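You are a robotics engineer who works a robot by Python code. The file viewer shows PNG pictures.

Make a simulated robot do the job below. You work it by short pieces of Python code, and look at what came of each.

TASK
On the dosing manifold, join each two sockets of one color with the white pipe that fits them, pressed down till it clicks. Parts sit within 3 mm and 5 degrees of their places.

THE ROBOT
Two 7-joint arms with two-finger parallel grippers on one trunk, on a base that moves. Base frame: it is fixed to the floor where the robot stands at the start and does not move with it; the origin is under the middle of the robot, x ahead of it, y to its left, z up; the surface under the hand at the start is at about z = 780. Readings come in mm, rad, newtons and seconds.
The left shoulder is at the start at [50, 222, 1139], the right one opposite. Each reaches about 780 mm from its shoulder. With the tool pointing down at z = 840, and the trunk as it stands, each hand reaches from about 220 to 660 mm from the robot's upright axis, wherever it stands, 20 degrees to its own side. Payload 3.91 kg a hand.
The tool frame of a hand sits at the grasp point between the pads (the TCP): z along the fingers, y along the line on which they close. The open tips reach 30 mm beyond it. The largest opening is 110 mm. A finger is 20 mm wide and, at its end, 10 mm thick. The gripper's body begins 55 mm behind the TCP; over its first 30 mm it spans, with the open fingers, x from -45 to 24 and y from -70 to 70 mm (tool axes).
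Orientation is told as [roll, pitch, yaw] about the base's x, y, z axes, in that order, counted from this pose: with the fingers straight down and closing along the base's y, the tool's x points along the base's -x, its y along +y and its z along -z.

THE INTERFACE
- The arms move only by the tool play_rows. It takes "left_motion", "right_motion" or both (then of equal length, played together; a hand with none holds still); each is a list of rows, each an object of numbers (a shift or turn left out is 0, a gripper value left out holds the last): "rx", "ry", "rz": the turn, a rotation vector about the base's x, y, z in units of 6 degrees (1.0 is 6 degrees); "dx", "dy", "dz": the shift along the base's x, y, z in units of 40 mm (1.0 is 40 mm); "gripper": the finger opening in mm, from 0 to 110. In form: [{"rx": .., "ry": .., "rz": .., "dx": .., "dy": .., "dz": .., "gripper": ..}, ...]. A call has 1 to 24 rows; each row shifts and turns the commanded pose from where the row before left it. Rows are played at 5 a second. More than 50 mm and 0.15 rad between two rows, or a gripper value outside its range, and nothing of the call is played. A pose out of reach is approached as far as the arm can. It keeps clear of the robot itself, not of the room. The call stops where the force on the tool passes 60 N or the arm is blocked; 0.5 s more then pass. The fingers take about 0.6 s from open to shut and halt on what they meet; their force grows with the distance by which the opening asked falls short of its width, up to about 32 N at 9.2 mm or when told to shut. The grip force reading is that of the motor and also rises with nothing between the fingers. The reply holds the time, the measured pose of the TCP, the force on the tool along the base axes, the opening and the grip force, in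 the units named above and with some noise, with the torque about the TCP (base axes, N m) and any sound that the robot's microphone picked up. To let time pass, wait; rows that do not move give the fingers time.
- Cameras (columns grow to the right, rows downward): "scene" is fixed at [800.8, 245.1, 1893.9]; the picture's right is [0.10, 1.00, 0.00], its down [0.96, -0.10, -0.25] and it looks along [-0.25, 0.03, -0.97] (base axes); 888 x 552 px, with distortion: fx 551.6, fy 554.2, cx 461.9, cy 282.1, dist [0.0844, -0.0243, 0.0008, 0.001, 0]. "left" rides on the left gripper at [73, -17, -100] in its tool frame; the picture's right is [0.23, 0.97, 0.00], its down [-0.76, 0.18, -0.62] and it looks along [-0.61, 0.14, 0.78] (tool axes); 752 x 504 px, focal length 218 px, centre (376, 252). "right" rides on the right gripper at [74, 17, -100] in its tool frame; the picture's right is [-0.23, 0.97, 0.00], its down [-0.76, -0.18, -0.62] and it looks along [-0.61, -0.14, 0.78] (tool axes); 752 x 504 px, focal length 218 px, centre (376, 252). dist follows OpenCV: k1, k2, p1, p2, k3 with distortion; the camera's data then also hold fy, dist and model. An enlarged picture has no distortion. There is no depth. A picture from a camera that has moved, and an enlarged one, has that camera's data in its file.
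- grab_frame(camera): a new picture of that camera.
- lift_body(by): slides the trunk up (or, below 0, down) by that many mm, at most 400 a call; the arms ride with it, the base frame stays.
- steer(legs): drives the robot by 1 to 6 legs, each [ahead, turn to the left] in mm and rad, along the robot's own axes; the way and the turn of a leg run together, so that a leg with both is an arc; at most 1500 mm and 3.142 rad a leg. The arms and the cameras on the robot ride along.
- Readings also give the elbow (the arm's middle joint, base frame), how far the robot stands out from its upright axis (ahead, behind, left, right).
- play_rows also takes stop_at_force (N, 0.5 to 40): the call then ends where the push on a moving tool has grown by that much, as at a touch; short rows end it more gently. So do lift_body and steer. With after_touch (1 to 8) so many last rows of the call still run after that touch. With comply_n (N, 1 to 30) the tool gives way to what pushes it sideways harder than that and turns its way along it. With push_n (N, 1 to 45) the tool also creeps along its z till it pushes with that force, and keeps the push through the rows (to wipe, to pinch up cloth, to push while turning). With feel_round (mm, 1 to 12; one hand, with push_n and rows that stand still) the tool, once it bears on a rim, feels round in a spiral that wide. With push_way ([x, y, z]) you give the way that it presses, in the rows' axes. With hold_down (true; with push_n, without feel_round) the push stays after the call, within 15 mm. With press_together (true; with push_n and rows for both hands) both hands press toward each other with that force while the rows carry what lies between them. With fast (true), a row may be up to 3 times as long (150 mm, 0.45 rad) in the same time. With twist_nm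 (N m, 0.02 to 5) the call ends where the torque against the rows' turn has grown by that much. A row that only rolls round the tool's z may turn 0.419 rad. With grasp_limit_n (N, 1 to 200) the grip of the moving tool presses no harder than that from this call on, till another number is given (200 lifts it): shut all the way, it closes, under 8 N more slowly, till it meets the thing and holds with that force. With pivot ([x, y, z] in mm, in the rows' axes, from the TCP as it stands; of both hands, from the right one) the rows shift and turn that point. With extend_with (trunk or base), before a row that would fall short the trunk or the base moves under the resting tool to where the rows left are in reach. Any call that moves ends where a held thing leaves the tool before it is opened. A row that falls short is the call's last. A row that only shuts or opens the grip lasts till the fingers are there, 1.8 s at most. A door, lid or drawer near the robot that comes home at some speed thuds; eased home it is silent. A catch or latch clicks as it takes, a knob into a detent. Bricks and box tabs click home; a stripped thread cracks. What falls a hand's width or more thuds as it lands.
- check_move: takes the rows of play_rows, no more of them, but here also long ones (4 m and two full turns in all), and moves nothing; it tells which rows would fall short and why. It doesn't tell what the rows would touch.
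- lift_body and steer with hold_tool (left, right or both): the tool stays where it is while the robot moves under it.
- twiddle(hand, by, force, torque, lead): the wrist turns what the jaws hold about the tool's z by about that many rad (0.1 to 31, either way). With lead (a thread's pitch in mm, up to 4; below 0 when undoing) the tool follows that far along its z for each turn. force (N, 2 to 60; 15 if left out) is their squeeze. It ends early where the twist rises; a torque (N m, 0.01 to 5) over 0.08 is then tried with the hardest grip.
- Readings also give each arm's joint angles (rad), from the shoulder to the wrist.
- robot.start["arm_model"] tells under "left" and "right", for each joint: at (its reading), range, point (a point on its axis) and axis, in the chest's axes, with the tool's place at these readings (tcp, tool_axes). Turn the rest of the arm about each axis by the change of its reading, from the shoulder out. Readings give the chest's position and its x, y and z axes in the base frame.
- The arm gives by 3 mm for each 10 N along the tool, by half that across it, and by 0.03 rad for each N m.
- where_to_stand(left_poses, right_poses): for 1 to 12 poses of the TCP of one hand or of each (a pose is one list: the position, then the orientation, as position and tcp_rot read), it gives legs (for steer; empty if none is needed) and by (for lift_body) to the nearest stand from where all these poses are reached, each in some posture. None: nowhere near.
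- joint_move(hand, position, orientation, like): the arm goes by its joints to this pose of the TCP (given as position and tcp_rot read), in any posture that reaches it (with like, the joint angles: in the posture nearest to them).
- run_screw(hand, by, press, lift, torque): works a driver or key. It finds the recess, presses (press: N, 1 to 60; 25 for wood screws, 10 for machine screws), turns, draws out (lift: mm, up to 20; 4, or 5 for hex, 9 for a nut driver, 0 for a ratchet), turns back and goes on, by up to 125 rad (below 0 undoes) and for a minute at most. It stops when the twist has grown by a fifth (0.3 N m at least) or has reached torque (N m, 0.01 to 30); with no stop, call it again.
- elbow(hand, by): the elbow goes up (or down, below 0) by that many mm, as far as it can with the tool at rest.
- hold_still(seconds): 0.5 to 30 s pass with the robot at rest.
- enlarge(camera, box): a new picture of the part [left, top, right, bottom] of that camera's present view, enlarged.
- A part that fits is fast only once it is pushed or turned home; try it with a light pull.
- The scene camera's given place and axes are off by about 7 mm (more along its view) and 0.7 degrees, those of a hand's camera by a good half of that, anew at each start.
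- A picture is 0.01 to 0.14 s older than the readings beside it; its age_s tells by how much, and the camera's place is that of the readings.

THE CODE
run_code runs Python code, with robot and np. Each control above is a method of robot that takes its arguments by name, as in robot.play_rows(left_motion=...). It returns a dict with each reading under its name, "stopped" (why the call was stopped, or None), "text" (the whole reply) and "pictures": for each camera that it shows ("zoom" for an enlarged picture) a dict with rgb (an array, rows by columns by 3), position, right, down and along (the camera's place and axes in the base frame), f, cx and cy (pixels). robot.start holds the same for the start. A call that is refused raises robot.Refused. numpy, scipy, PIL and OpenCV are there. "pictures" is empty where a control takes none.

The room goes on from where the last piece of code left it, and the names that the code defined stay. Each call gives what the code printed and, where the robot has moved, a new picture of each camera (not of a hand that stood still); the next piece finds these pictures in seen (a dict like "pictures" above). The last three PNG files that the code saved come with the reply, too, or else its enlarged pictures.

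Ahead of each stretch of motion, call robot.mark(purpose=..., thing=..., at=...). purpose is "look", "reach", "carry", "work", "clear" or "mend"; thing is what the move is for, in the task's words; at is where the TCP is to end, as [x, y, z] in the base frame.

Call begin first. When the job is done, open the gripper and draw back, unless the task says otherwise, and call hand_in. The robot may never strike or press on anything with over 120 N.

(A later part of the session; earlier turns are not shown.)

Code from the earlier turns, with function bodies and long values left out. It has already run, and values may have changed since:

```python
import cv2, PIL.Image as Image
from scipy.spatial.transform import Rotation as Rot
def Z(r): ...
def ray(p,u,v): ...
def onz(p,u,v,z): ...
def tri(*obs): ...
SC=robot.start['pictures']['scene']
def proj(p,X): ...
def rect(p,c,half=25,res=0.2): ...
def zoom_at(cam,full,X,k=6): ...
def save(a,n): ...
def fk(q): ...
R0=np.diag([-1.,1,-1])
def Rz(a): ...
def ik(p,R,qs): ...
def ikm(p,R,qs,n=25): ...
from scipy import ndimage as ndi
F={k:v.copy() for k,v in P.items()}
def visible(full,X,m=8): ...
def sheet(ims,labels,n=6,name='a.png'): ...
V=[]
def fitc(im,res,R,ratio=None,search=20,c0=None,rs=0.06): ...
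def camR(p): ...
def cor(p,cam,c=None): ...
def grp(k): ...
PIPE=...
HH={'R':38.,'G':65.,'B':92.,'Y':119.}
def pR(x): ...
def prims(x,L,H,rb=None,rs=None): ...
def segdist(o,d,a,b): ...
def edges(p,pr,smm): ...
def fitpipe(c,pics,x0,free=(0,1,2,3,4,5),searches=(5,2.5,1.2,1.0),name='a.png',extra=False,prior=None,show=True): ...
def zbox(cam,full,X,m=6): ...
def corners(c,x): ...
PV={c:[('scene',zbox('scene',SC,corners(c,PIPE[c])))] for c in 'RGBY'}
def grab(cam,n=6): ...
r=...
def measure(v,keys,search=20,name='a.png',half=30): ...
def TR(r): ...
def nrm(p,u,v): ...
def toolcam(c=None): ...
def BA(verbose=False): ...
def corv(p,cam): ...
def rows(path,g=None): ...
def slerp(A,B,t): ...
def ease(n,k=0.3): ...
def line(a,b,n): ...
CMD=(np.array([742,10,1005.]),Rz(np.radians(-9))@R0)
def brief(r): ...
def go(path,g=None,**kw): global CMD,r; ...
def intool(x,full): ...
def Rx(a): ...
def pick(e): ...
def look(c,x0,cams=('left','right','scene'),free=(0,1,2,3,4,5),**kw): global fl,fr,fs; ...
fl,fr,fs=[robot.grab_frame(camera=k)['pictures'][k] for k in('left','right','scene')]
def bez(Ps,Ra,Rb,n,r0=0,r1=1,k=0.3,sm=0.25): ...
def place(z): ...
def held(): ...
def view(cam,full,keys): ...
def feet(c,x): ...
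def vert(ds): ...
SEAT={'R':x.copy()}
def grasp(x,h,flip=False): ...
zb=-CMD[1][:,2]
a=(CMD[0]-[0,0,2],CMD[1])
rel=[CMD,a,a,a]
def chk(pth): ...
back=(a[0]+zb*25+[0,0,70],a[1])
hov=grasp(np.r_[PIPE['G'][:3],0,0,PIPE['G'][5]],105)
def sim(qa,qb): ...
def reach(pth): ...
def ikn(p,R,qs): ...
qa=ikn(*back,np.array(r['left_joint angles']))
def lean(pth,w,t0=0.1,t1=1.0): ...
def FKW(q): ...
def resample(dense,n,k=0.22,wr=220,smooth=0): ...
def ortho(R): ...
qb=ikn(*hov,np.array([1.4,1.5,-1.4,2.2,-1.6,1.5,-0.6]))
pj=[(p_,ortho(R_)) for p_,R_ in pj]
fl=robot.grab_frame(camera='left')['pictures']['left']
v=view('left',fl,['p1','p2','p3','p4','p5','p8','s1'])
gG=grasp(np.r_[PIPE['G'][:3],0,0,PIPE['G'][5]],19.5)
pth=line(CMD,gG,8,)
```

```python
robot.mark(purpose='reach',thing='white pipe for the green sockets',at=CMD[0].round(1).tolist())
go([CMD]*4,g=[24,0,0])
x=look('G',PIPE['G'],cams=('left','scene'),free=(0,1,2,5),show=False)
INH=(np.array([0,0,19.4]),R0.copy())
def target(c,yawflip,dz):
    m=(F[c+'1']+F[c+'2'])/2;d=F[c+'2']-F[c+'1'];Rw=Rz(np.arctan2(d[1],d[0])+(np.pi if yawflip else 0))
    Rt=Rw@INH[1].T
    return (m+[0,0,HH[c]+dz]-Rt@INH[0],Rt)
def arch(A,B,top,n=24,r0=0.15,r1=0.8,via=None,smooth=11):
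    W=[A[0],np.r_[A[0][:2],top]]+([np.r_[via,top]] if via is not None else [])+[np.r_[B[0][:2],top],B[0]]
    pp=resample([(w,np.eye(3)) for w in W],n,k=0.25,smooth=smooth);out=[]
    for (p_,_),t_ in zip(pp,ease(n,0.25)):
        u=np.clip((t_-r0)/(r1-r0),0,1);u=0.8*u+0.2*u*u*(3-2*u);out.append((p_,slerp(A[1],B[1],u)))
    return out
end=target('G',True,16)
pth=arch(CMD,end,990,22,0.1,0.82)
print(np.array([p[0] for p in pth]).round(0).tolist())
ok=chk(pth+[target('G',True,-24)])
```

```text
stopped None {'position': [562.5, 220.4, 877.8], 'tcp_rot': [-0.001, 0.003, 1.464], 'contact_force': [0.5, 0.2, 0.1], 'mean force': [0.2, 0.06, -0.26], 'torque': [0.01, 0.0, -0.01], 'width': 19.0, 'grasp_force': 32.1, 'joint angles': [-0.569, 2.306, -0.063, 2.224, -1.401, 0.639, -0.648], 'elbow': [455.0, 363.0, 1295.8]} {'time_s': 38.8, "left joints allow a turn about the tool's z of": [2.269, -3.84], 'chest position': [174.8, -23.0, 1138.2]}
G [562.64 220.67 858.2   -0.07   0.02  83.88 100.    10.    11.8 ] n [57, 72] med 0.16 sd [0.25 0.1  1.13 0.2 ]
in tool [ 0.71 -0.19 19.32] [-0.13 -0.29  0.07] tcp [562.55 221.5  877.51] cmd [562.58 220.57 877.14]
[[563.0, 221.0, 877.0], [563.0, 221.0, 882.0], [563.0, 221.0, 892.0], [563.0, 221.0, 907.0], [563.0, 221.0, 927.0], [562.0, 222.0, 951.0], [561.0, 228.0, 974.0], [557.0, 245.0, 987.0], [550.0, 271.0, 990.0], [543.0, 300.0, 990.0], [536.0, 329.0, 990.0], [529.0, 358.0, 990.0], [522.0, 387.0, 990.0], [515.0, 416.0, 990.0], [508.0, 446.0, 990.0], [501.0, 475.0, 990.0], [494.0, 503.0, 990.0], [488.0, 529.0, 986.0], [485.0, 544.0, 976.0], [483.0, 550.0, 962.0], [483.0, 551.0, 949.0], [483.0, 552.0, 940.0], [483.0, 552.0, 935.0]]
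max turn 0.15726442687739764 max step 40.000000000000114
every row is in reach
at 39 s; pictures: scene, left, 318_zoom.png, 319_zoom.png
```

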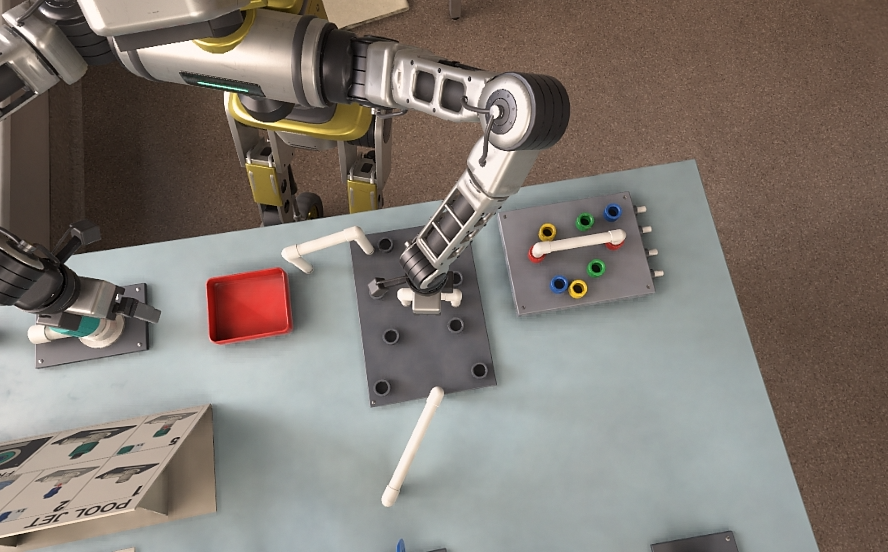

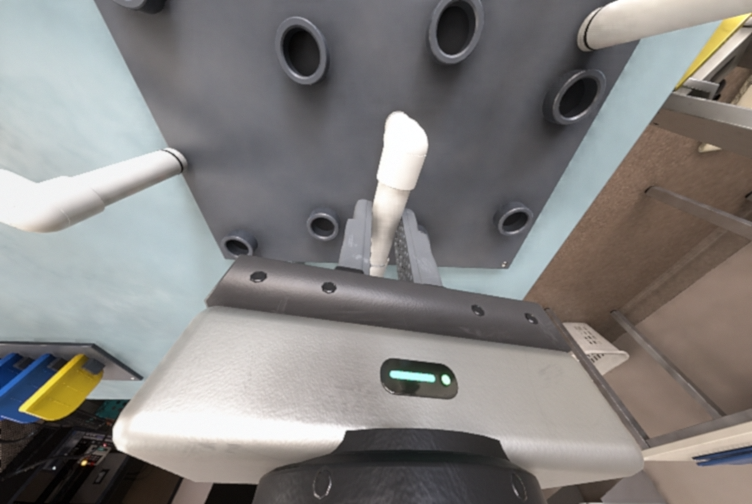

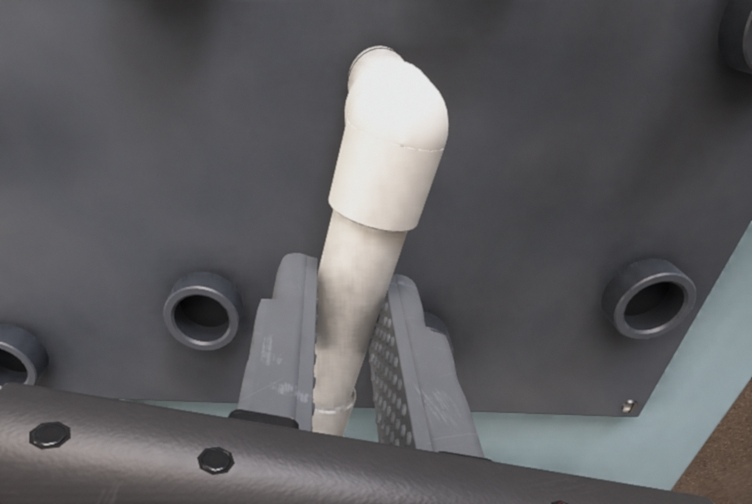

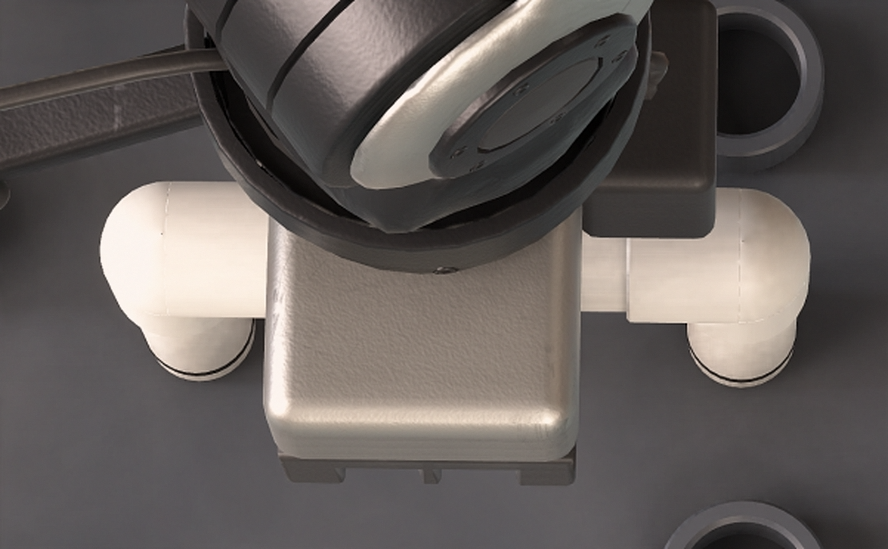

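```python
pth=arch(CMD,end,990,23,0.08,0.84)
robot.mark(purpose='carry',thing='white pipe for the green sockets',at=end[0].round(1).tolist())
go(pth);print(held())
```

```text
stopped None {'position': [481.7, 553.8, 933.8], 'tcp_rot': [0.002, 0.004, -3.072], 'contact_force': [-0.4, 0.4, -1.1], 'torque': [0.0, -0.01, 0.0], 'width': 19.0, 'grasp_force': 32.2, 'joint angles': [0.48, 2.224, -1.306, 1.656, -0.908, 0.922, -0.377], 'elbow': [275.6, 437.4, 1289.0]} {'time_s': 43.8, "left joints allow a turn about the tool's z of": [2.793, -4.712], 'chest position': [174.8, -23.0, 1137.5]}
[ 481.22  553.16  914.57    0.22    0.24 -176.2 ]
at 44 s; pictures: scene, left
```

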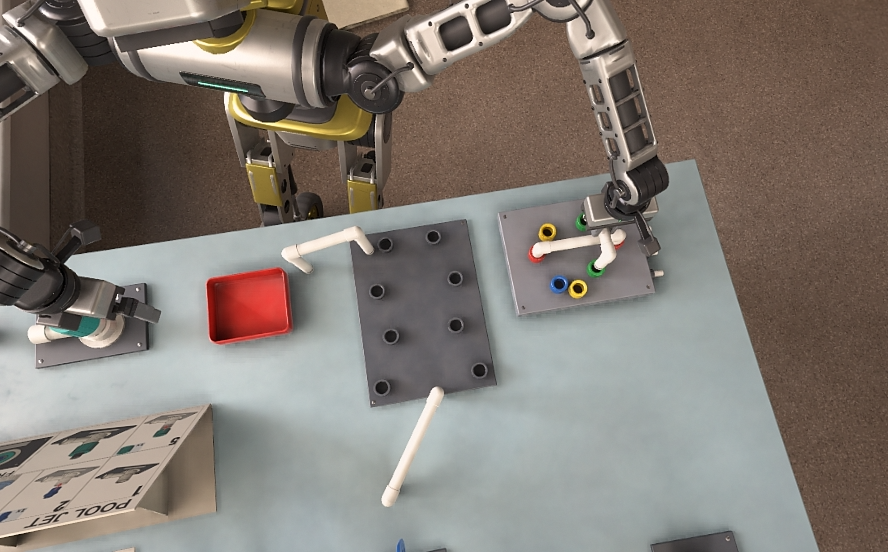

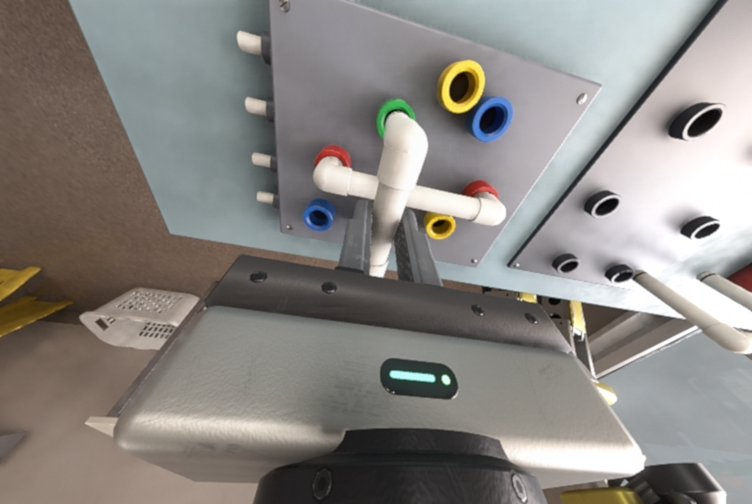

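```python
fl=robot.grab_frame(camera='left')['pictures']['left']
v=view('left',fl,['Y1','Y2','B1','B2','s5','s4']);measure(v,list(v['z']),4,None);BA()
h=held();pri=lambda xx:np.array([(xx[3]-h[3])*0.3,(xx[4]-h[4])*0.3,(xx[5]-h[5])*0.3])
x=look('G',h,cams=('left','scene'),prior=pri);off=feet('G',x)
```

```text
finger [0.47 0.09] finger [0.42 0.04] finger [-0.89  0.11] finger [-0.7   0.31] 
 left [ 0.23 -0.2  -0.82  0.01  0.04 -0.03] [('Y1', 0.05), ('Y2', 0.15), ('B1', 0.12), ('B2', 0.1), ('s5', 0.13), ('s4', 0.27)]
scene [ 0.01  5.74  7.08 -0.32  0.74 -0.29] sd [1.89 2.17 1.   0.11 0.1  0.06]
left [ -4.34   4.04 -10.51  -0.11  -0.26   0.04] sd [0.26 0.35 0.38 0.05 0.04 0.04]
right [ 1.97  2.71  0.45 -0.33  0.28 -0.15] sd [0.62 0.84 0.73 0.08 0.08 0.07]
z [830.12 802.18 789.34 811.25] [0.36 0.39 0.43 0.39] finger [ 9.65 28.71] sd xy [0.31 0.27]
R mid [483.92 522.   830.12] 159.95 94.27
G mid [481.74 551.88 830.12] 100.04 4.2
B mid [487.46 542.29 830.12] 191.08 -42.88
Y mid [508.78 491.24 830.12] 129.77 19.86
G [ 481.86  552.98  915.46    0.82   -0.14 -176.12  100.     10.     11.8 ] n [49, 75] med 0.05 sd [0.2  0.11 0.4  0.8  0.6  0.16]
in tool [ 0.63  0.22 18.52] [ 0.6  -0.38  0.08] tcp [481.13 553.23 933.97] cmd [482.69 552.3  935.1 ]
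foot-socket G2 [ 0.02 -0.2  15.22]
foot-socket G1 [ 0.02  0.36 15.47]
at 44 s; pictures: a.png
```

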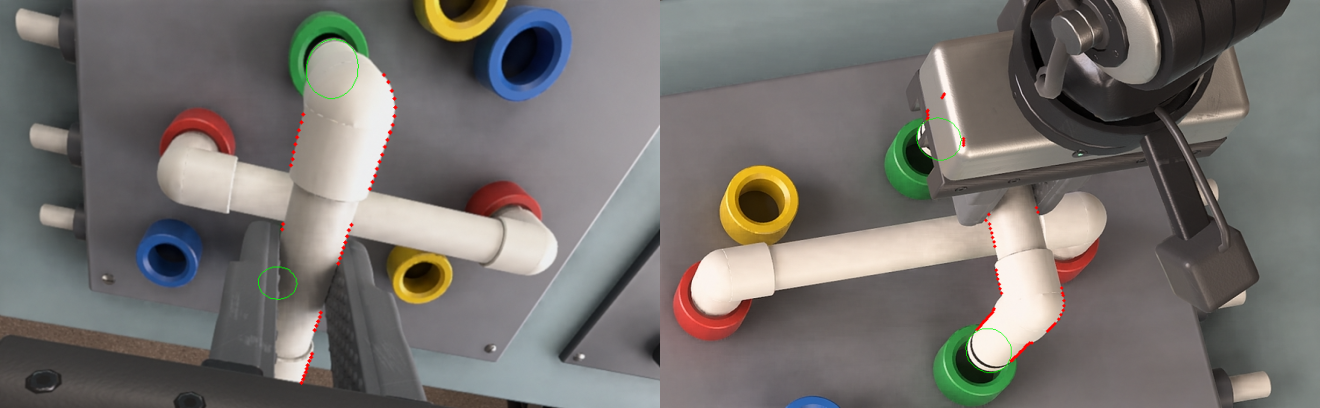

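```python
def press(c,x,off,flip,over=5.0,gain=0.7):
    d=F[c+'2']-F[c+'1'];Rw=Rz(np.arctan2(d[1],d[0])+(np.pi if flip else 0))
    dR=slerp(pR(x),Rw,gain)@pR(x).T;fm=x[:3]+pR(x)@[0,0,-HH[c]];arm=np.array([0,0,HH[c]+19.])
    cxy=dR@arm-arm-np.r_[off.mean(0)[:2],0];cxy[2]=0
    h0=off[:,2].mean();tot=h0+18.3+over
    ds=list(np.linspace(0,tot-6,int(np.ceil((tot-6)/4.8))+1)[1:])+[tot-3.5,tot-1.5,tot,tot,tot]
    return [CMD]+[(CMD[0]+cxy*min(1,d_/(h0*0.7))-[0,0,d_],slerp(CMD[1],dR@CMD[1],min(1,d_/(h0*0.7)))) for d_ in ds]
INH=intool(x,fl)[:2]
pth=press('G',x,off,True)
robot.mark(purpose='work',thing='white pipe into the green sockets',at=pth[-1][0].round(1).tolist())
go(pth,stop_at_force=25)
h=held();x=look('G',h,cams=('left','scene'),prior=pri);off=feet('G',x)
```

```text
stopped None {'position': [481.9, 551.8, 899.1], 'tcp_rot': [-0.006, 0.005, -3.064], 'contact_force': [-3.2, -0.3, 6.4], 'mean force': [-2.59, -1.31, 6.57], 'torque': [-0.04, 0.0, -0.07], 'width': 19.0, 'grasp_force': 31.9, 'joint angles': [0.456, 2.155, -1.349, 1.655, -0.939, 0.826, -0.342], 'elbow': [287.2, 445.9, 1273.9]} {'time_s': 46.4, "left joints allow a turn about the tool's z of": [2.793, -4.712], 'chest position': [173.8, -23.3, 1138.9], 'heard': 'snap'}
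G [ 481.63  551.64  880.65   -0.01    0.02 -175.48  100.     10.     11.8 ] n [53, 78] med 0.09 sd [0.27 0.12 0.45 0.92 0.67 0.2 ]
in tool [ 0.3   0.44 20.55] [ 0.34 -0.29  0.22] tcp [481.19 551.92 901.19] cmd [482.58 551.31 896.46]
foot-socket G2 [ -0.12   0.06 -19.46]
foot-socket G1 [ -0.04  -0.51 -19.5 ]
at 46 s; pictures: scene, left, a.png
```

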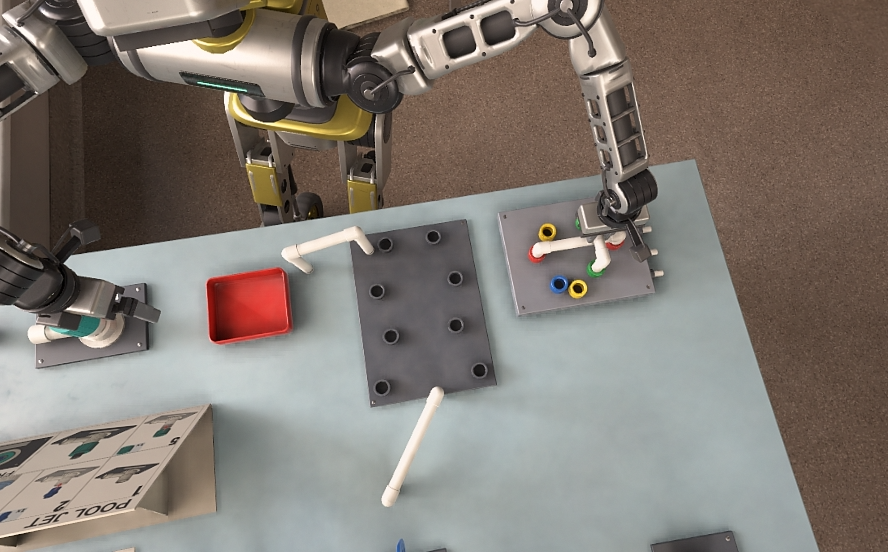

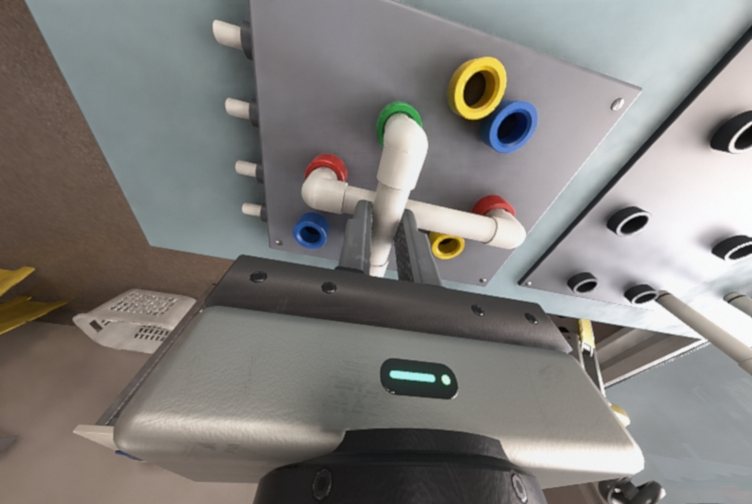

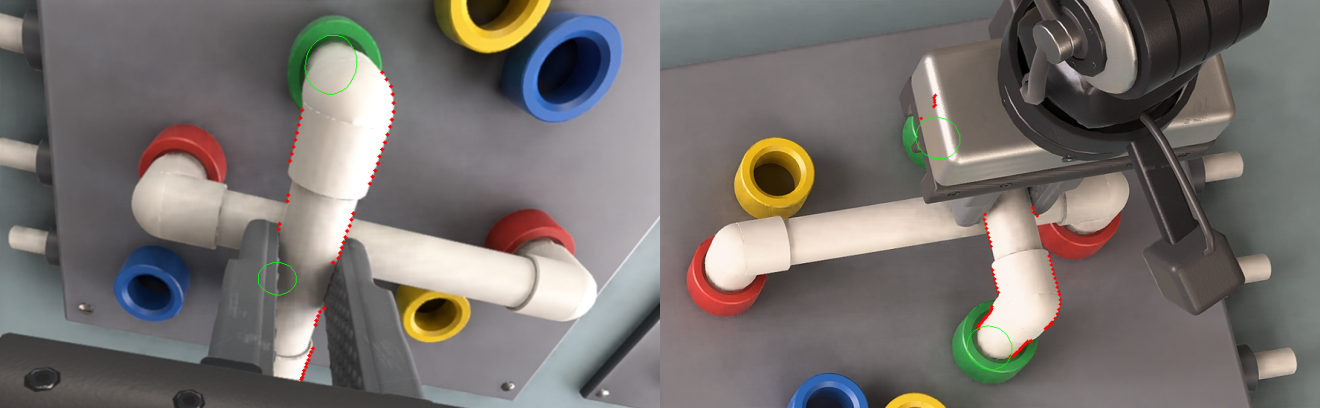

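```python
robot.mark(purpose='work',thing='white pipe in the green sockets',at=(CMD[0]+[0,0,3.8]).round(1).tolist())
go(vert([2.2,3.8,3.8,3.8,3.8]))
x=look('G',x,cams=('left','scene'),prior=pri,show=False);off=feet('G',x);save(fl['rgb'][:20,:20].copy(),'a.png')
```

```text
stopped None {'position': [481.9, 551.8, 899.1], 'tcp_rot': [-0.006, 0.005, -3.064], 'contact_force': [-2.2, -0.2, -0.3], 'mean force': [-2.61, -0.34, -0.25], 'torque': [0.03, -0.03, 0.01], 'width': 19.0, 'grasp_force': 32.2, 'joint angles': [0.456, 2.159, -1.349, 1.656, -0.939, 0.826, -0.34], 'elbow': [285.5, 448.2, 1271.8]} {'time_s': 47.5, "left joints allow a turn about the tool's z of": [2.793, -4.712], 'chest position': [174.1, -22.8, 1138.9]}
G [ 481.65  551.63  880.64   -0.03   -0.   -175.5   100.     10.     11.8 ] n [50, 75] med 0.06 sd [0.27 0.11 0.42 0.85 0.63 0.18]
in tool [ 0.33  0.46 20.56] [ 0.33 -0.31  0.2 ] tcp [481.18 551.92 901.19] cmd [482.58 551.31 900.26]
foot-socket G2 [ -0.14   0.04 -19.49]
foot-socket G1 [ -0.06  -0.49 -19.49]
at 48 s; pictures: scene, a.png
```

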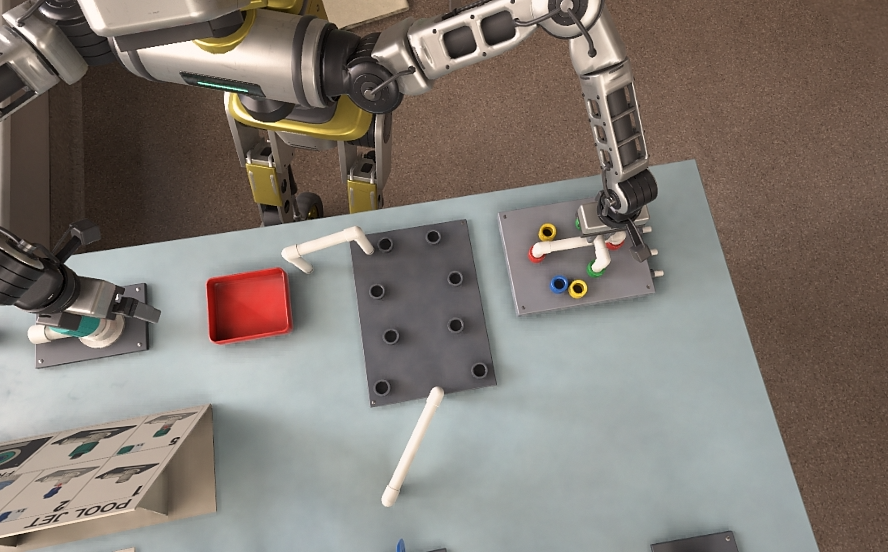

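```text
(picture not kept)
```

```python
robot.mark(purpose='work',thing='white pipe in the green sockets',at=(CMD[0]+[0,0,2.5]).round(1).tolist())
go(vert([2.5,2.5,2.5,2.5]))
x=look('G',x,cams=('left','scene'),prior=pri,show=False);off=feet('G',x);save(fl['rgb'][:20,:20].copy(),'a.png')
SEAT['G']=x.copy()
for c in 'BY': PIPE[c]=fitpipe(c,[corv(p,cam) for cam,p in PV[c]],PIPE[c],show=False)
for c in 'BY': fitpipe(c,[cor(zbox('scene',fs,corners(c,PIPE[c])),'scene')],PIPE[c],free=(0,1,5),show=False)
a=(CMD[0]-[0,0,2.5],CMD[1])
hov=grasp(PIPE['B'],85,True);gB=grasp(PIPE['B'],19.5,True)
pth=arch(a,hov,975,18,0.1,0.9)
print(np.array([p[0] for p in pth]).round(0).tolist())
INH=(np.array([0,0,19.4]),R0.copy());eB=target('B',True,16)
chk([CMD]+pth[1:]+[gB,(gB[0]+[0,0,110],gB[1]),(np.r_[eB[0][:2],1035],eB[1]),eB,target('B',True,-24)])
print('paddle',[onz(cor(SC,'scene'),401,540,z) for z in(850,950)])
```

```text
stopped None {'position': [481.9, 551.8, 899.1], 'tcp_rot': [-0.006, 0.005, -3.064], 'contact_force': [-3.0, -1.7, -5.3], 'mean force': [-2.35, -2.11, -5.08], 'torque': [0.13, -0.07, 0.04], 'width': 19.0, 'grasp_force': 31.6, 'joint angles': [0.456, 2.159, -1.349, 1.658, -0.939, 0.826, -0.342], 'elbow': [282.4, 444.9, 1276.1]} {'time_s': 48.4, "left joints allow a turn about the tool's z of": [2.793, -4.712], 'chest position': [173.7, -22.7, 1138.7]}
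G [ 481.66  551.65  880.62    0.     -0.04 -175.49  100.     10.     11.8 ] n [50, 76] med 0.06 sd [0.27 0.11 0.42 0.84 0.62 0.18]
in tool [ 0.38  0.47 20.61] [ 0.33 -0.33  0.22] tcp [481.15 551.97 901.23] cmd [482.58 551.31 902.76]
foot-socket G2 [ -0.16   0.04 -19.54]
foot-socket G1 [ -0.07  -0.51 -19.48]
B [830.41 171.3  879.72  -1.64   2.21 -30.54 191.    10.    11.8 ] n [226, 61, 196, 236, 121] med 0.1 sd [0.07 0.05 0.06 0.11 0.06 0.03]
Y [457.14  32.24 904.49   0.68  -3.47 102.04 130.    10.    11.8 ] n [274, 221, 142, 176, 81] med 0.07 sd [0.03 0.09 0.08 0.04 0.07 0.04]
B [830.51 171.32 879.72  -1.64   2.21 -30.56 191.    10.    11.8 ] n [226] med 0.06 sd [0.16 0.1  0.04]
Y [457.11  32.2  904.49   0.68  -3.47 101.89 130.    10.    11.8 ] n [289] med 0.05 sd [0.05 0.06 0.07]
[[483.0, 551.0, 900.0], [483.0, 551.0, 909.0], [483.0, 551.0, 925.0], [486.0, 548.0, 947.0], [496.0, 537.0, 967.0], [520.0, 511.0, 974.0], [549.0, 480.0, 975.0], [578.0, 448.0, 975.0], [607.0, 417.0, 975.0], [637.0, 385.0, 975.0], [666.0, 354.0, 975.0], [695.0, 322.0, 975.0], [724.0, 290.0, 975.0], [754.0, 259.0, 975.0], [783.0, 227.0, 975.0], [806.0, 203.0, 974.0], [821.0, 186.0, 970.0], [830.0, 177.0, 967.0], [834.0, 172.0, 965.0]]
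max turn 0.2212436388513269 max step 506.442106058796
every row is in reach
paddle [array([981.19, 137.41, 850.  ]), array([964.13, 147.77, 950.  ])]
at 48 s; pictures: scene, a.png
```

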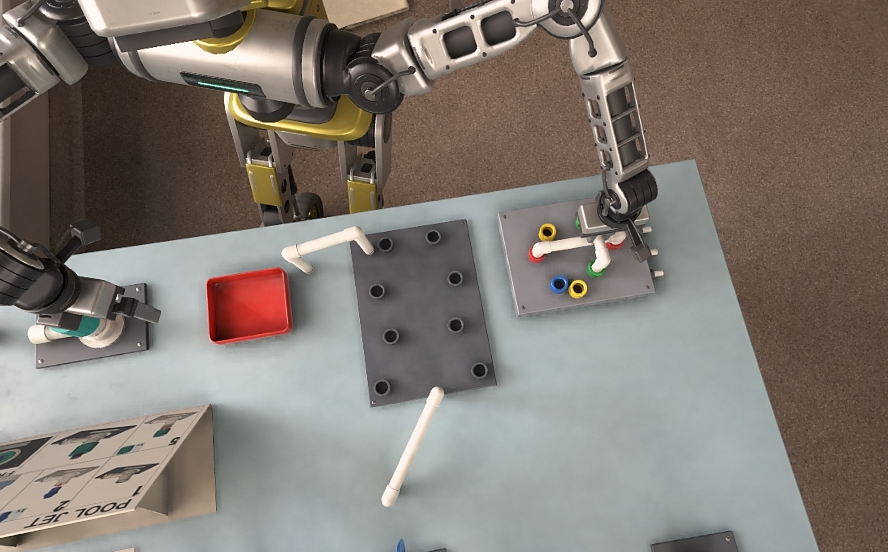

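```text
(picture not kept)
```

```python
ims=[]
for v in (V[4],V[5]):
    p=cor(v['full'],v['cam']);im=p['rgb'].copy()
    for z in (800,850,900,950,1000,1050):
        u,w=proj(p,onz(cor(SC,'scene'),401,539,z))[0];cv2.circle(im,(int(u),int(w)),2,(255,0,0),-1);cv2.putText(im,str(z),(int(u)-10,int(w)-5),0,0.3,(255,0,0),1)
    ims.append(cv2.resize(im[200:420,530:752],None,fx=3,fy=3))
save(np.hstack(ims),'a.png');print(gB[0]+gB[1]@[100,-20,-110],hov[0]+hov[1]@[100,-20,-110])
```

```text
[ 932.79  138.4  1004.64] [ 935.92  138.73 1070.07]
at 48 s; pictures: a.png
```

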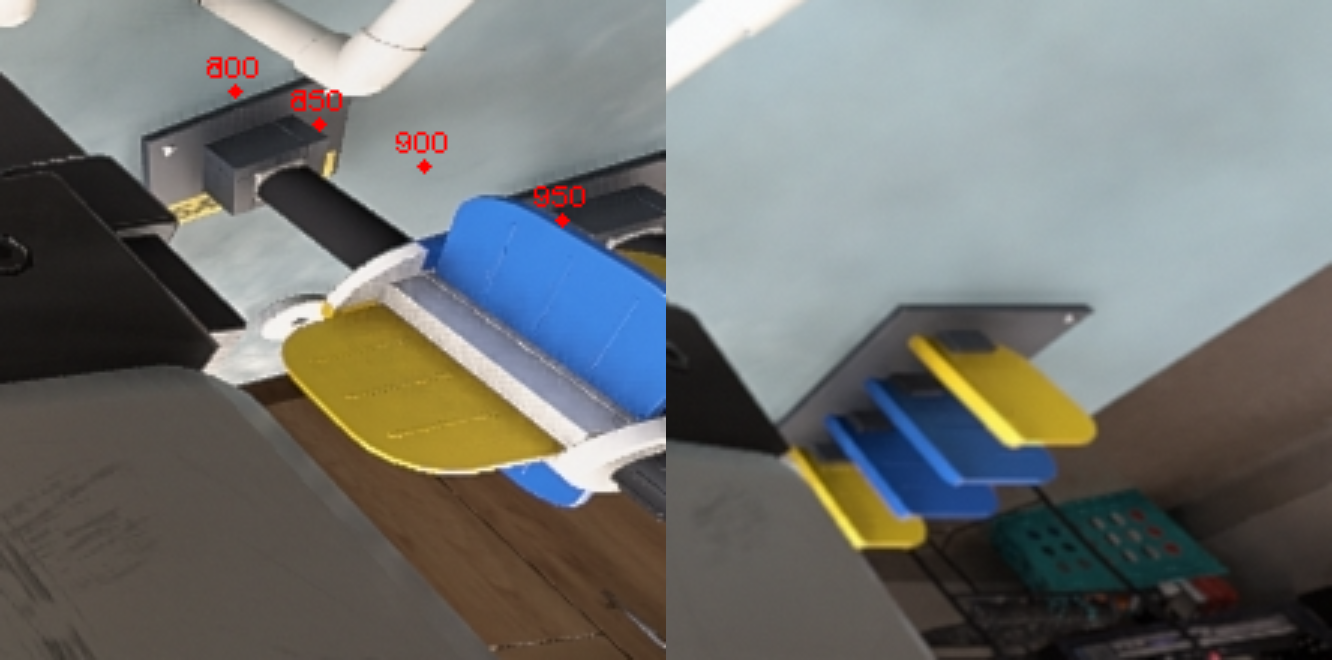

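```python
def graspB(h):
    g=grasp(PIPE['B'],h,True);return (g[0]-pR(PIPE['B'])[:,0]*15,g[1])
hov=graspB(85)
pth=arch(a,hov,975,19,0.1,0.9)
if chk([CMD]+pth):
    robot.mark(purpose='clear',thing='white pipe in the green sockets',at=a[0].round(1).tolist())
    go([CMD,a,a,a],g=[0,38,38])
    robot.mark(purpose='reach',thing='white pipe for the blue sockets',at=hov[0].round(1).tolist())
    go(pth,g=[38]*4+[50,60,70]+[70]*12)
    fl=robot.grab_frame(camera='left')['pictures']['left']
```

```text
max turn 0.05710450007916717 max step 39.94720291722973
every row is in reach
stopped None {'position': [483.1, 551.9, 898.3], 'tcp_rot': [-0.006, 0.005, -3.064], 'contact_force': [0.2, -0.4, -0.2], 'mean force': [0.32, -0.34, -0.11], 'torque': [-0.01, 0.0, 0.02], 'width': 37.6, 'grasp_force': 0.1, 'joint angles': [0.456, 2.155, -1.347, 1.651, -0.937, 0.829, -0.344], 'elbow': [288.6, 445.1, 1276.9]} {'time_s': 49.3, "left joints allow a turn about the tool's z of": [2.793, -4.712], 'chest position': [173.7, -23.0, 1138.8]}
stopped None {'position': [822.4, 178.7, 965.0], 'tcp_rot': [0.028, -0.041, 2.609], 'contact_force': [-0.3, 0.5, 0.2], 'torque': [0.04, -0.01, -0.02], 'width': 70.2, 'grasp_force': 0.0, 'joint angles': [1.529, 0.665, -1.393, 0.827, -1.674, 1.702, -0.115], 'elbow': [562.0, 279.5, 1131.2]} {'time_s': 55.1, "left joints allow a turn about the tool's z of": [2.793, -3.142], 'chest position': [173.8, -23.2, 1138.7]}
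at 55 s; pictures: scene, left
```

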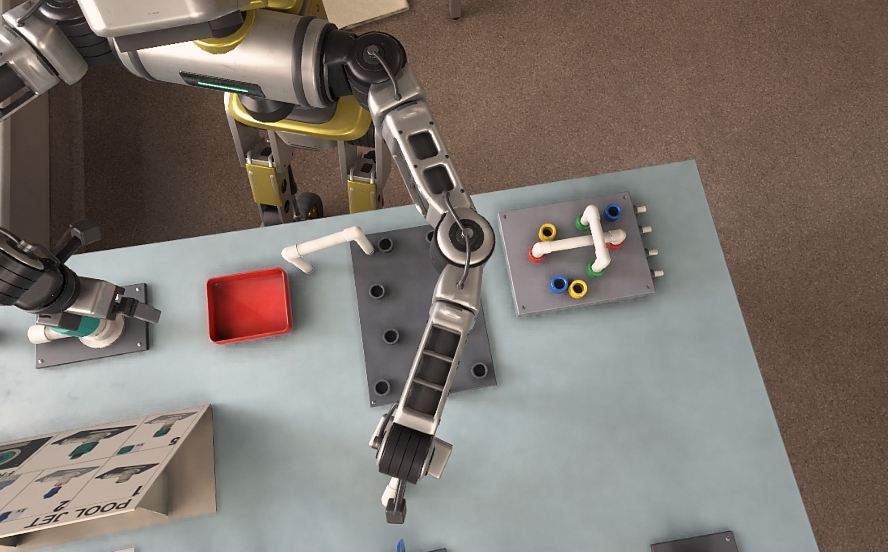

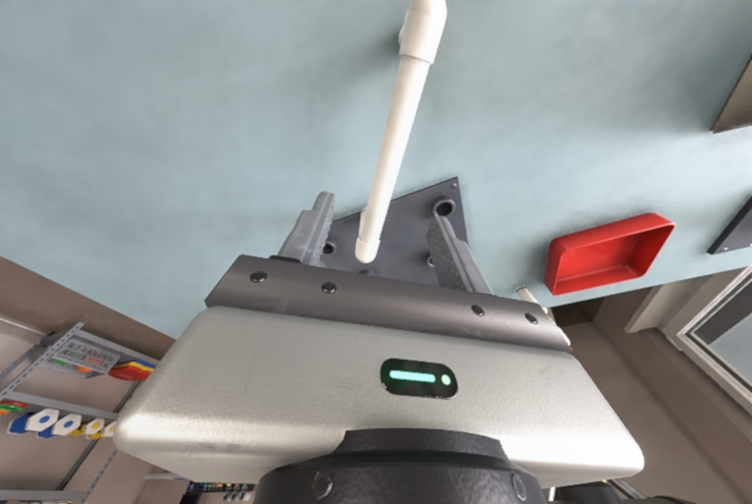

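```python
v=view('left',fl,['p7','s2']);measure(v,list(v['z']),4,None);BA()
PV['B'].append(('left',zbox('left',fl,corners('B',PIPE['B']))))
PIPE['B']=fitpipe('B',[corv(p,cam) for cam,p in PV['B']],PIPE['B'],show=False)
x1=fitpipe('B',[cor(PV['B'][-1][1],'left')],PIPE['B'],free=(0,1,5),show=False);print(intool(x1,fl)[0],intool(x1,fl)[2],CMD[0])
gB=graspB(19.5);pth=line(CMD,gB,7)
if chk(pth):
    robot.mark(purpose='reach',thing='white pipe for the blue sockets',at=gB[0].round(1).tolist())
    go(pth,g=[70]*5+[55,42])
    x=look('B',PIPE['B'],cams=('left',),free=(0,1,5))
```

```text
finger [0.49 0.08] finger [0.44 0.03] finger [-0.83  0.1 ] finger [-0.64  0.3 ] 
 left [-0.05  0.12  0.05 -0.01 -0.    0.  ] [('p7', 0.0), ('s2', 0.07)]
scene [-0.01  5.74  6.9  -0.32  0.74 -0.29] sd [1.88 2.17 0.94 0.11 0.1  0.06]
left [ -4.38   4.07 -10.51  -0.11  -0.26   0.04] sd [0.25 0.35 0.38 0.05 0.04 0.04]
right [ 1.93  2.77  0.46 -0.33  0.28 -0.15] sd [0.61 0.83 0.72 0.08 0.07 0.07]
z [830.11 802.15 789.3  811.23] [0.36 0.38 0.41 0.39] finger [ 9.65 28.65] sd xy [0.3  0.26]
R mid [483.95 522.04 830.11] 159.98 94.27
G mid [481.77 551.93 830.11] 100.06 4.2
B mid [487.49 542.34 830.11] 191.11 -42.88
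Y mid [508.82 491.28 830.11] 129.79 19.86
B [830.58 171.38 879.58  -1.59   2.18 -30.55 191.    10.    11.8 ] n [226, 61, 196, 236, 121, 215] med 0.17 sd [0.07 0.05 0.07 0.12 0.06 0.03]
B [831.26 171.59 879.58  -1.59   2.18 -30.59 191.    10.    11.8 ] n [216] med 0.16 sd [0.25 0.14 0.06]
[14.72  0.81 85.49] [823.2  180.25 965.53] [821.56 179.34 965.2 ]
max turn 0.00018203483975310104 max step 12.367601112342939
every row is in reach
stopped None {'position': [817.5, 180.5, 899.4], 'tcp_rot': [0.028, -0.041, 2.609], 'contact_force': [-0.7, 0.2, 0.1], 'torque': [0.0, 0.01, 0.02], 'width': 42.0, 'grasp_force': 0.1, 'joint angles': [1.407, 0.674, -1.405, 0.848, -1.684, 1.576, -0.106], 'elbow': [557.4, 281.4, 1101.2]} {'time_s': 56.9, "left joints allow a turn about the tool's z of": [2.793, -3.142], 'chest position': [173.7, -23.0, 1138.7]}
B [825.23 173.61 879.58  -1.59   2.18 -30.49 191.    10.    11.8 ] n [138] med 0.08 sd [2.41 1.35 0.08]
in tool [ 9.44  0.47 18.92] [   0.05   -0.02 -179.93] tcp [818.24 178.91 898.82] cmd [818.59 179.09 899.63]
at 57 s; pictures: scene, left, a.png
```

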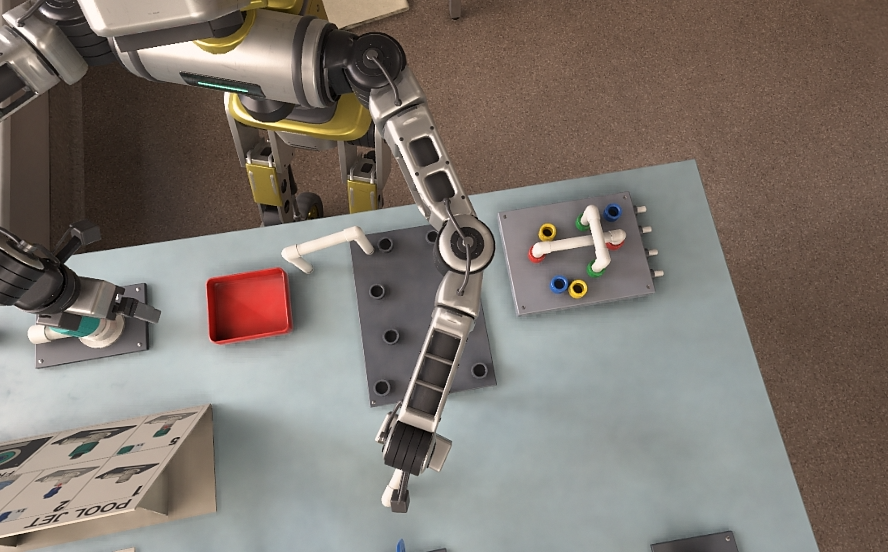

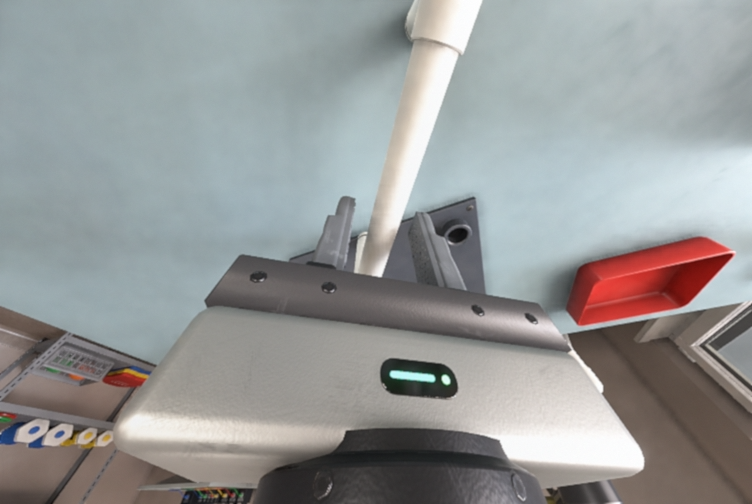

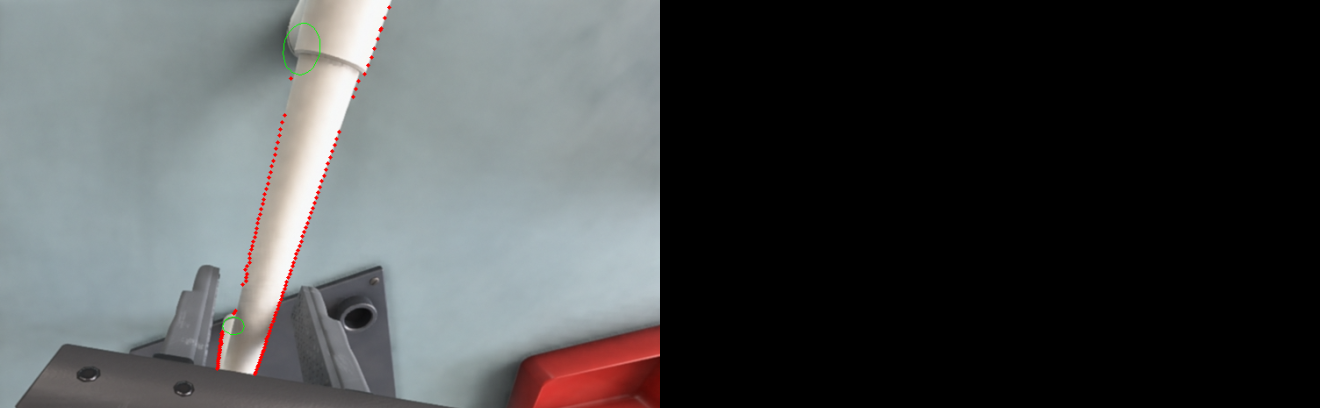

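```python
robot.mark(purpose='reach',thing='white pipe for the blue sockets',at=CMD[0].round(1).tolist())
go([CMD]*4,g=[24,0,0])
INH=(np.array([15.2,0,19.2]),R0.copy())
end=target('B',True,16)
pth=arch(CMD,end,1035,24,0.15,0.8,via=[690,330])
print(np.array([p[0] for p in pth]).round(0).tolist())
if 17<r['left_width']<21 and chk(pth+[target('B',True,-24)]):
    robot.mark(purpose='carry',thing='white pipe for the blue sockets',at=end[0].round(1).tolist())
    go(pth);print(held())
```

```text
stopped None {'position': [817.5, 180.7, 899.1], 'tcp_rot': [0.028, -0.041, 2.609], 'contact_force': [0.1, 1.0, 0.6], 'mean force': [0.25, -0.27, 0.25], 'torque': [-0.01, 0.03, 0.02], 'width': 18.8, 'grasp_force': 32.0, 'joint angles': [1.407, 0.674, -1.405, 0.848, -1.684, 1.574, -0.106], 'elbow': [557.4, 281.4, 1101.2]} {'time_s': 58.1, "left joints allow a turn about the tool's z of": [2.793, -3.142], 'chest position': [173.7, -23.0, 1138.7]}
[[819.0, 179.0, 900.0], [819.0, 179.0, 906.0], [819.0, 179.0, 918.0], [819.0, 179.0, 935.0], [818.0, 179.0, 959.0], [817.0, 181.0, 987.0], [811.0, 188.0, 1014.0], [797.0, 205.0, 1030.0], [774.0, 231.0, 1034.0], [750.0, 260.0, 1035.0], [724.0, 289.0, 1035.0], [699.0, 319.0, 1035.0], [673.0, 347.0, 1035.0], [646.0, 376.0, 1035.0], [619.0, 404.0, 1035.0], [593.0, 432.0, 1035.0], [566.0, 459.0, 1035.0], [539.0, 487.0, 1035.0], [513.0, 514.0, 1033.0], [494.0, 535.0, 1026.0], [483.0, 546.0, 1011.0], [479.0, 550.0, 994.0], [477.0, 552.0, 978.0], [477.0, 552.0, 967.0], [476.0, 553.0, 961.0]]
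max turn 0.020232857556705543 max step 40.0
Traceback (most recent call last):
  File "code51", line 8, in <module>
    if 17<r['left_width']<21 and chk(pth+[target('B',True,-24)]):
                                 ~~~^^^^^^^^^^^^^^^^^^^^^^^^^^^^
  File "code33", line 15, in chk
    t=robot.check_move(left_motion=rw)['text'];print(t);return 'every row is in reach' in t
      ~~~~~~~~~~~~~~~~^^^^^^^^^^^^^^^^
Refused: the rows must be a list of 1 to 24 entries
at 58 s; pictures: scene, left
```

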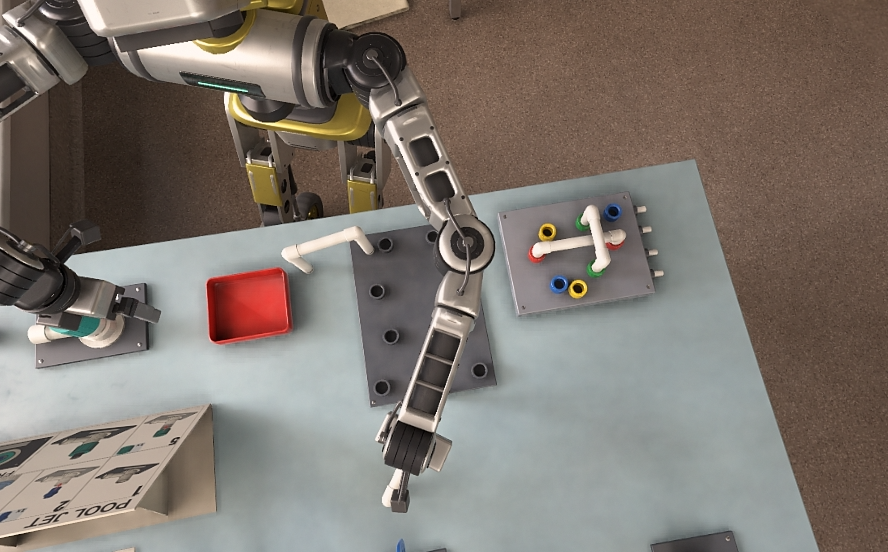

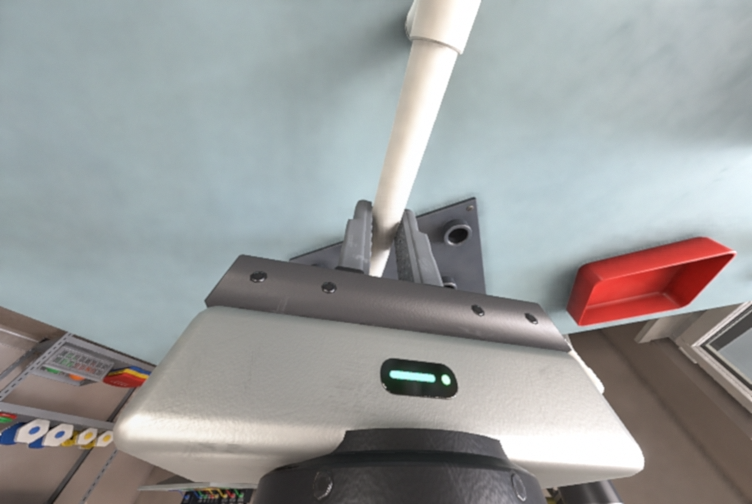

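```python
if chk(pth[:-2]+[pth[-1],target('B',True,-24)]):
    robot.mark(purpose='carry',thing='white pipe for the blue sockets',at=end[0].round(1).tolist())
    go(pth);print(held())
    fl=robot.grab_frame(camera='left')['pictures']['left']
```

```text
max turn 0.020232857556705543 max step 40.0
every row is in reach
stopped None {'position': [477.7, 553.8, 961.5], 'tcp_rot': [0.0, -0.002, 2.399], 'contact_force': [0.4, 0.6, -1.4], 'torque': [0.01, 0.02, 0.0], 'width': 18.8, 'grasp_force': 31.7, 'joint angles': [1.428, 2.162, -1.485, 1.663, -1.497, 1.531, -0.983], 'elbow': [204.2, 464.7, 1160.3]} {'time_s': 63.3, "left joints allow a turn about the tool's z of": [1.92, -4.014], 'chest position': [173.7, -23.0, 1138.3]}
[489.57 544.17 942.88  -0.02  -0.08 137.23]
at 63 s; pictures: scene, left
```

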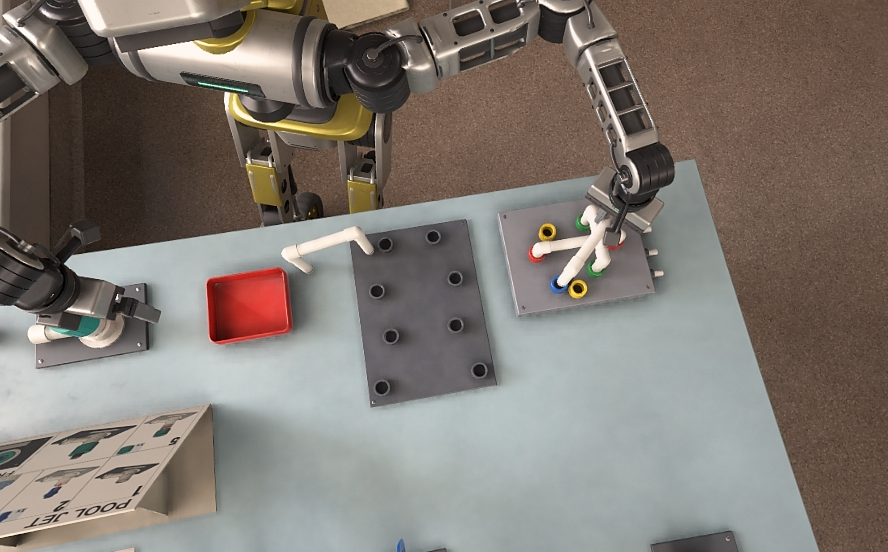

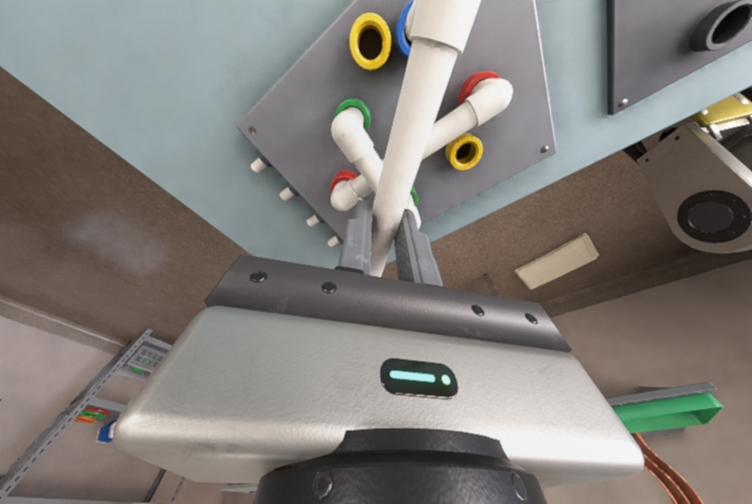

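```python
v=view('left',fl,['Y1','Y2','s3','s6','s1']);measure(v,list(v['z']),4,None);BA()
h=held();x=look('B',h,cams=('left','scene'),prior=pri);off=feet('B',x)
p=corv(zbox('scene',fs,F['B2']+np.array([[a_,b_,c_] for a_ in(-20,20) for b_ in(-20,20) for c_ in(-15,50)])),'scene')
im=p['rgb'].copy();an=np.linspace(0,6.283,60)
cv2.polylines(im,[proj(p,x[:3]+np.c_[-95.5+10*np.cos(an),10*np.sin(an),-HH['B']+0*an]@pR(x).T).round().astype(np.int32)],True,(0,255,0),1);save(im,'b.png')
```

```text
finger [0.43 0.11] finger [0.4  0.07] finger [-0.83  0.09] finger [-0.63  0.29] 
 left [ 0.37 -0.3   0.49  0.   -0.    0.02] [('Y1', 0.02), ('Y2', 0.08), ('s3', 0.06), ('s6', 0.25), ('s1', 0.1)]
scene [-0.79  5.53  6.89 -0.34  0.79 -0.27] sd [1.78 2.11 0.91 0.11 0.09 0.05]
left [ -4.35   3.87 -10.26  -0.12  -0.27   0.07] sd [0.23 0.33 0.35 0.04 0.04 0.04]
right [ 2.02  2.63  0.58 -0.33  0.27 -0.13] sd [0.6  0.82 0.7  0.08 0.07 0.07]
z [830.03 801.99 789.18 811.12] [0.33 0.36 0.38 0.37] finger [ 9.64 28.9 ] sd xy [0.26 0.24]
R mid [484.19 522.21 830.03] 160.05 94.25
G mid [482.02 552.11 830.03] 100.08 4.18
B mid [487.74 542.51 830.03] 191.15 -42.91
Y mid [509.06 491.42 830.03] 129.84 19.84
B [490.87 542.23 942.2    0.4   -0.32 137.18 191.    10.    11.8 ] n [96, 153] med 0.08 sd [1.1  0.94 0.59 0.12 0.54 0.11]
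in tool [17.47  0.54 19.88] [ 0.42 -0.24 -0.05] tcp [478.43 554.47 962.1 ] cmd [476.36 552.68 961.31]
foot-socket B2 [ 2.32 -0.24 15.64]
foot-socket B1 [ 2.23 -0.57 16.71]
at 63 s; pictures: a.png, b.png
```

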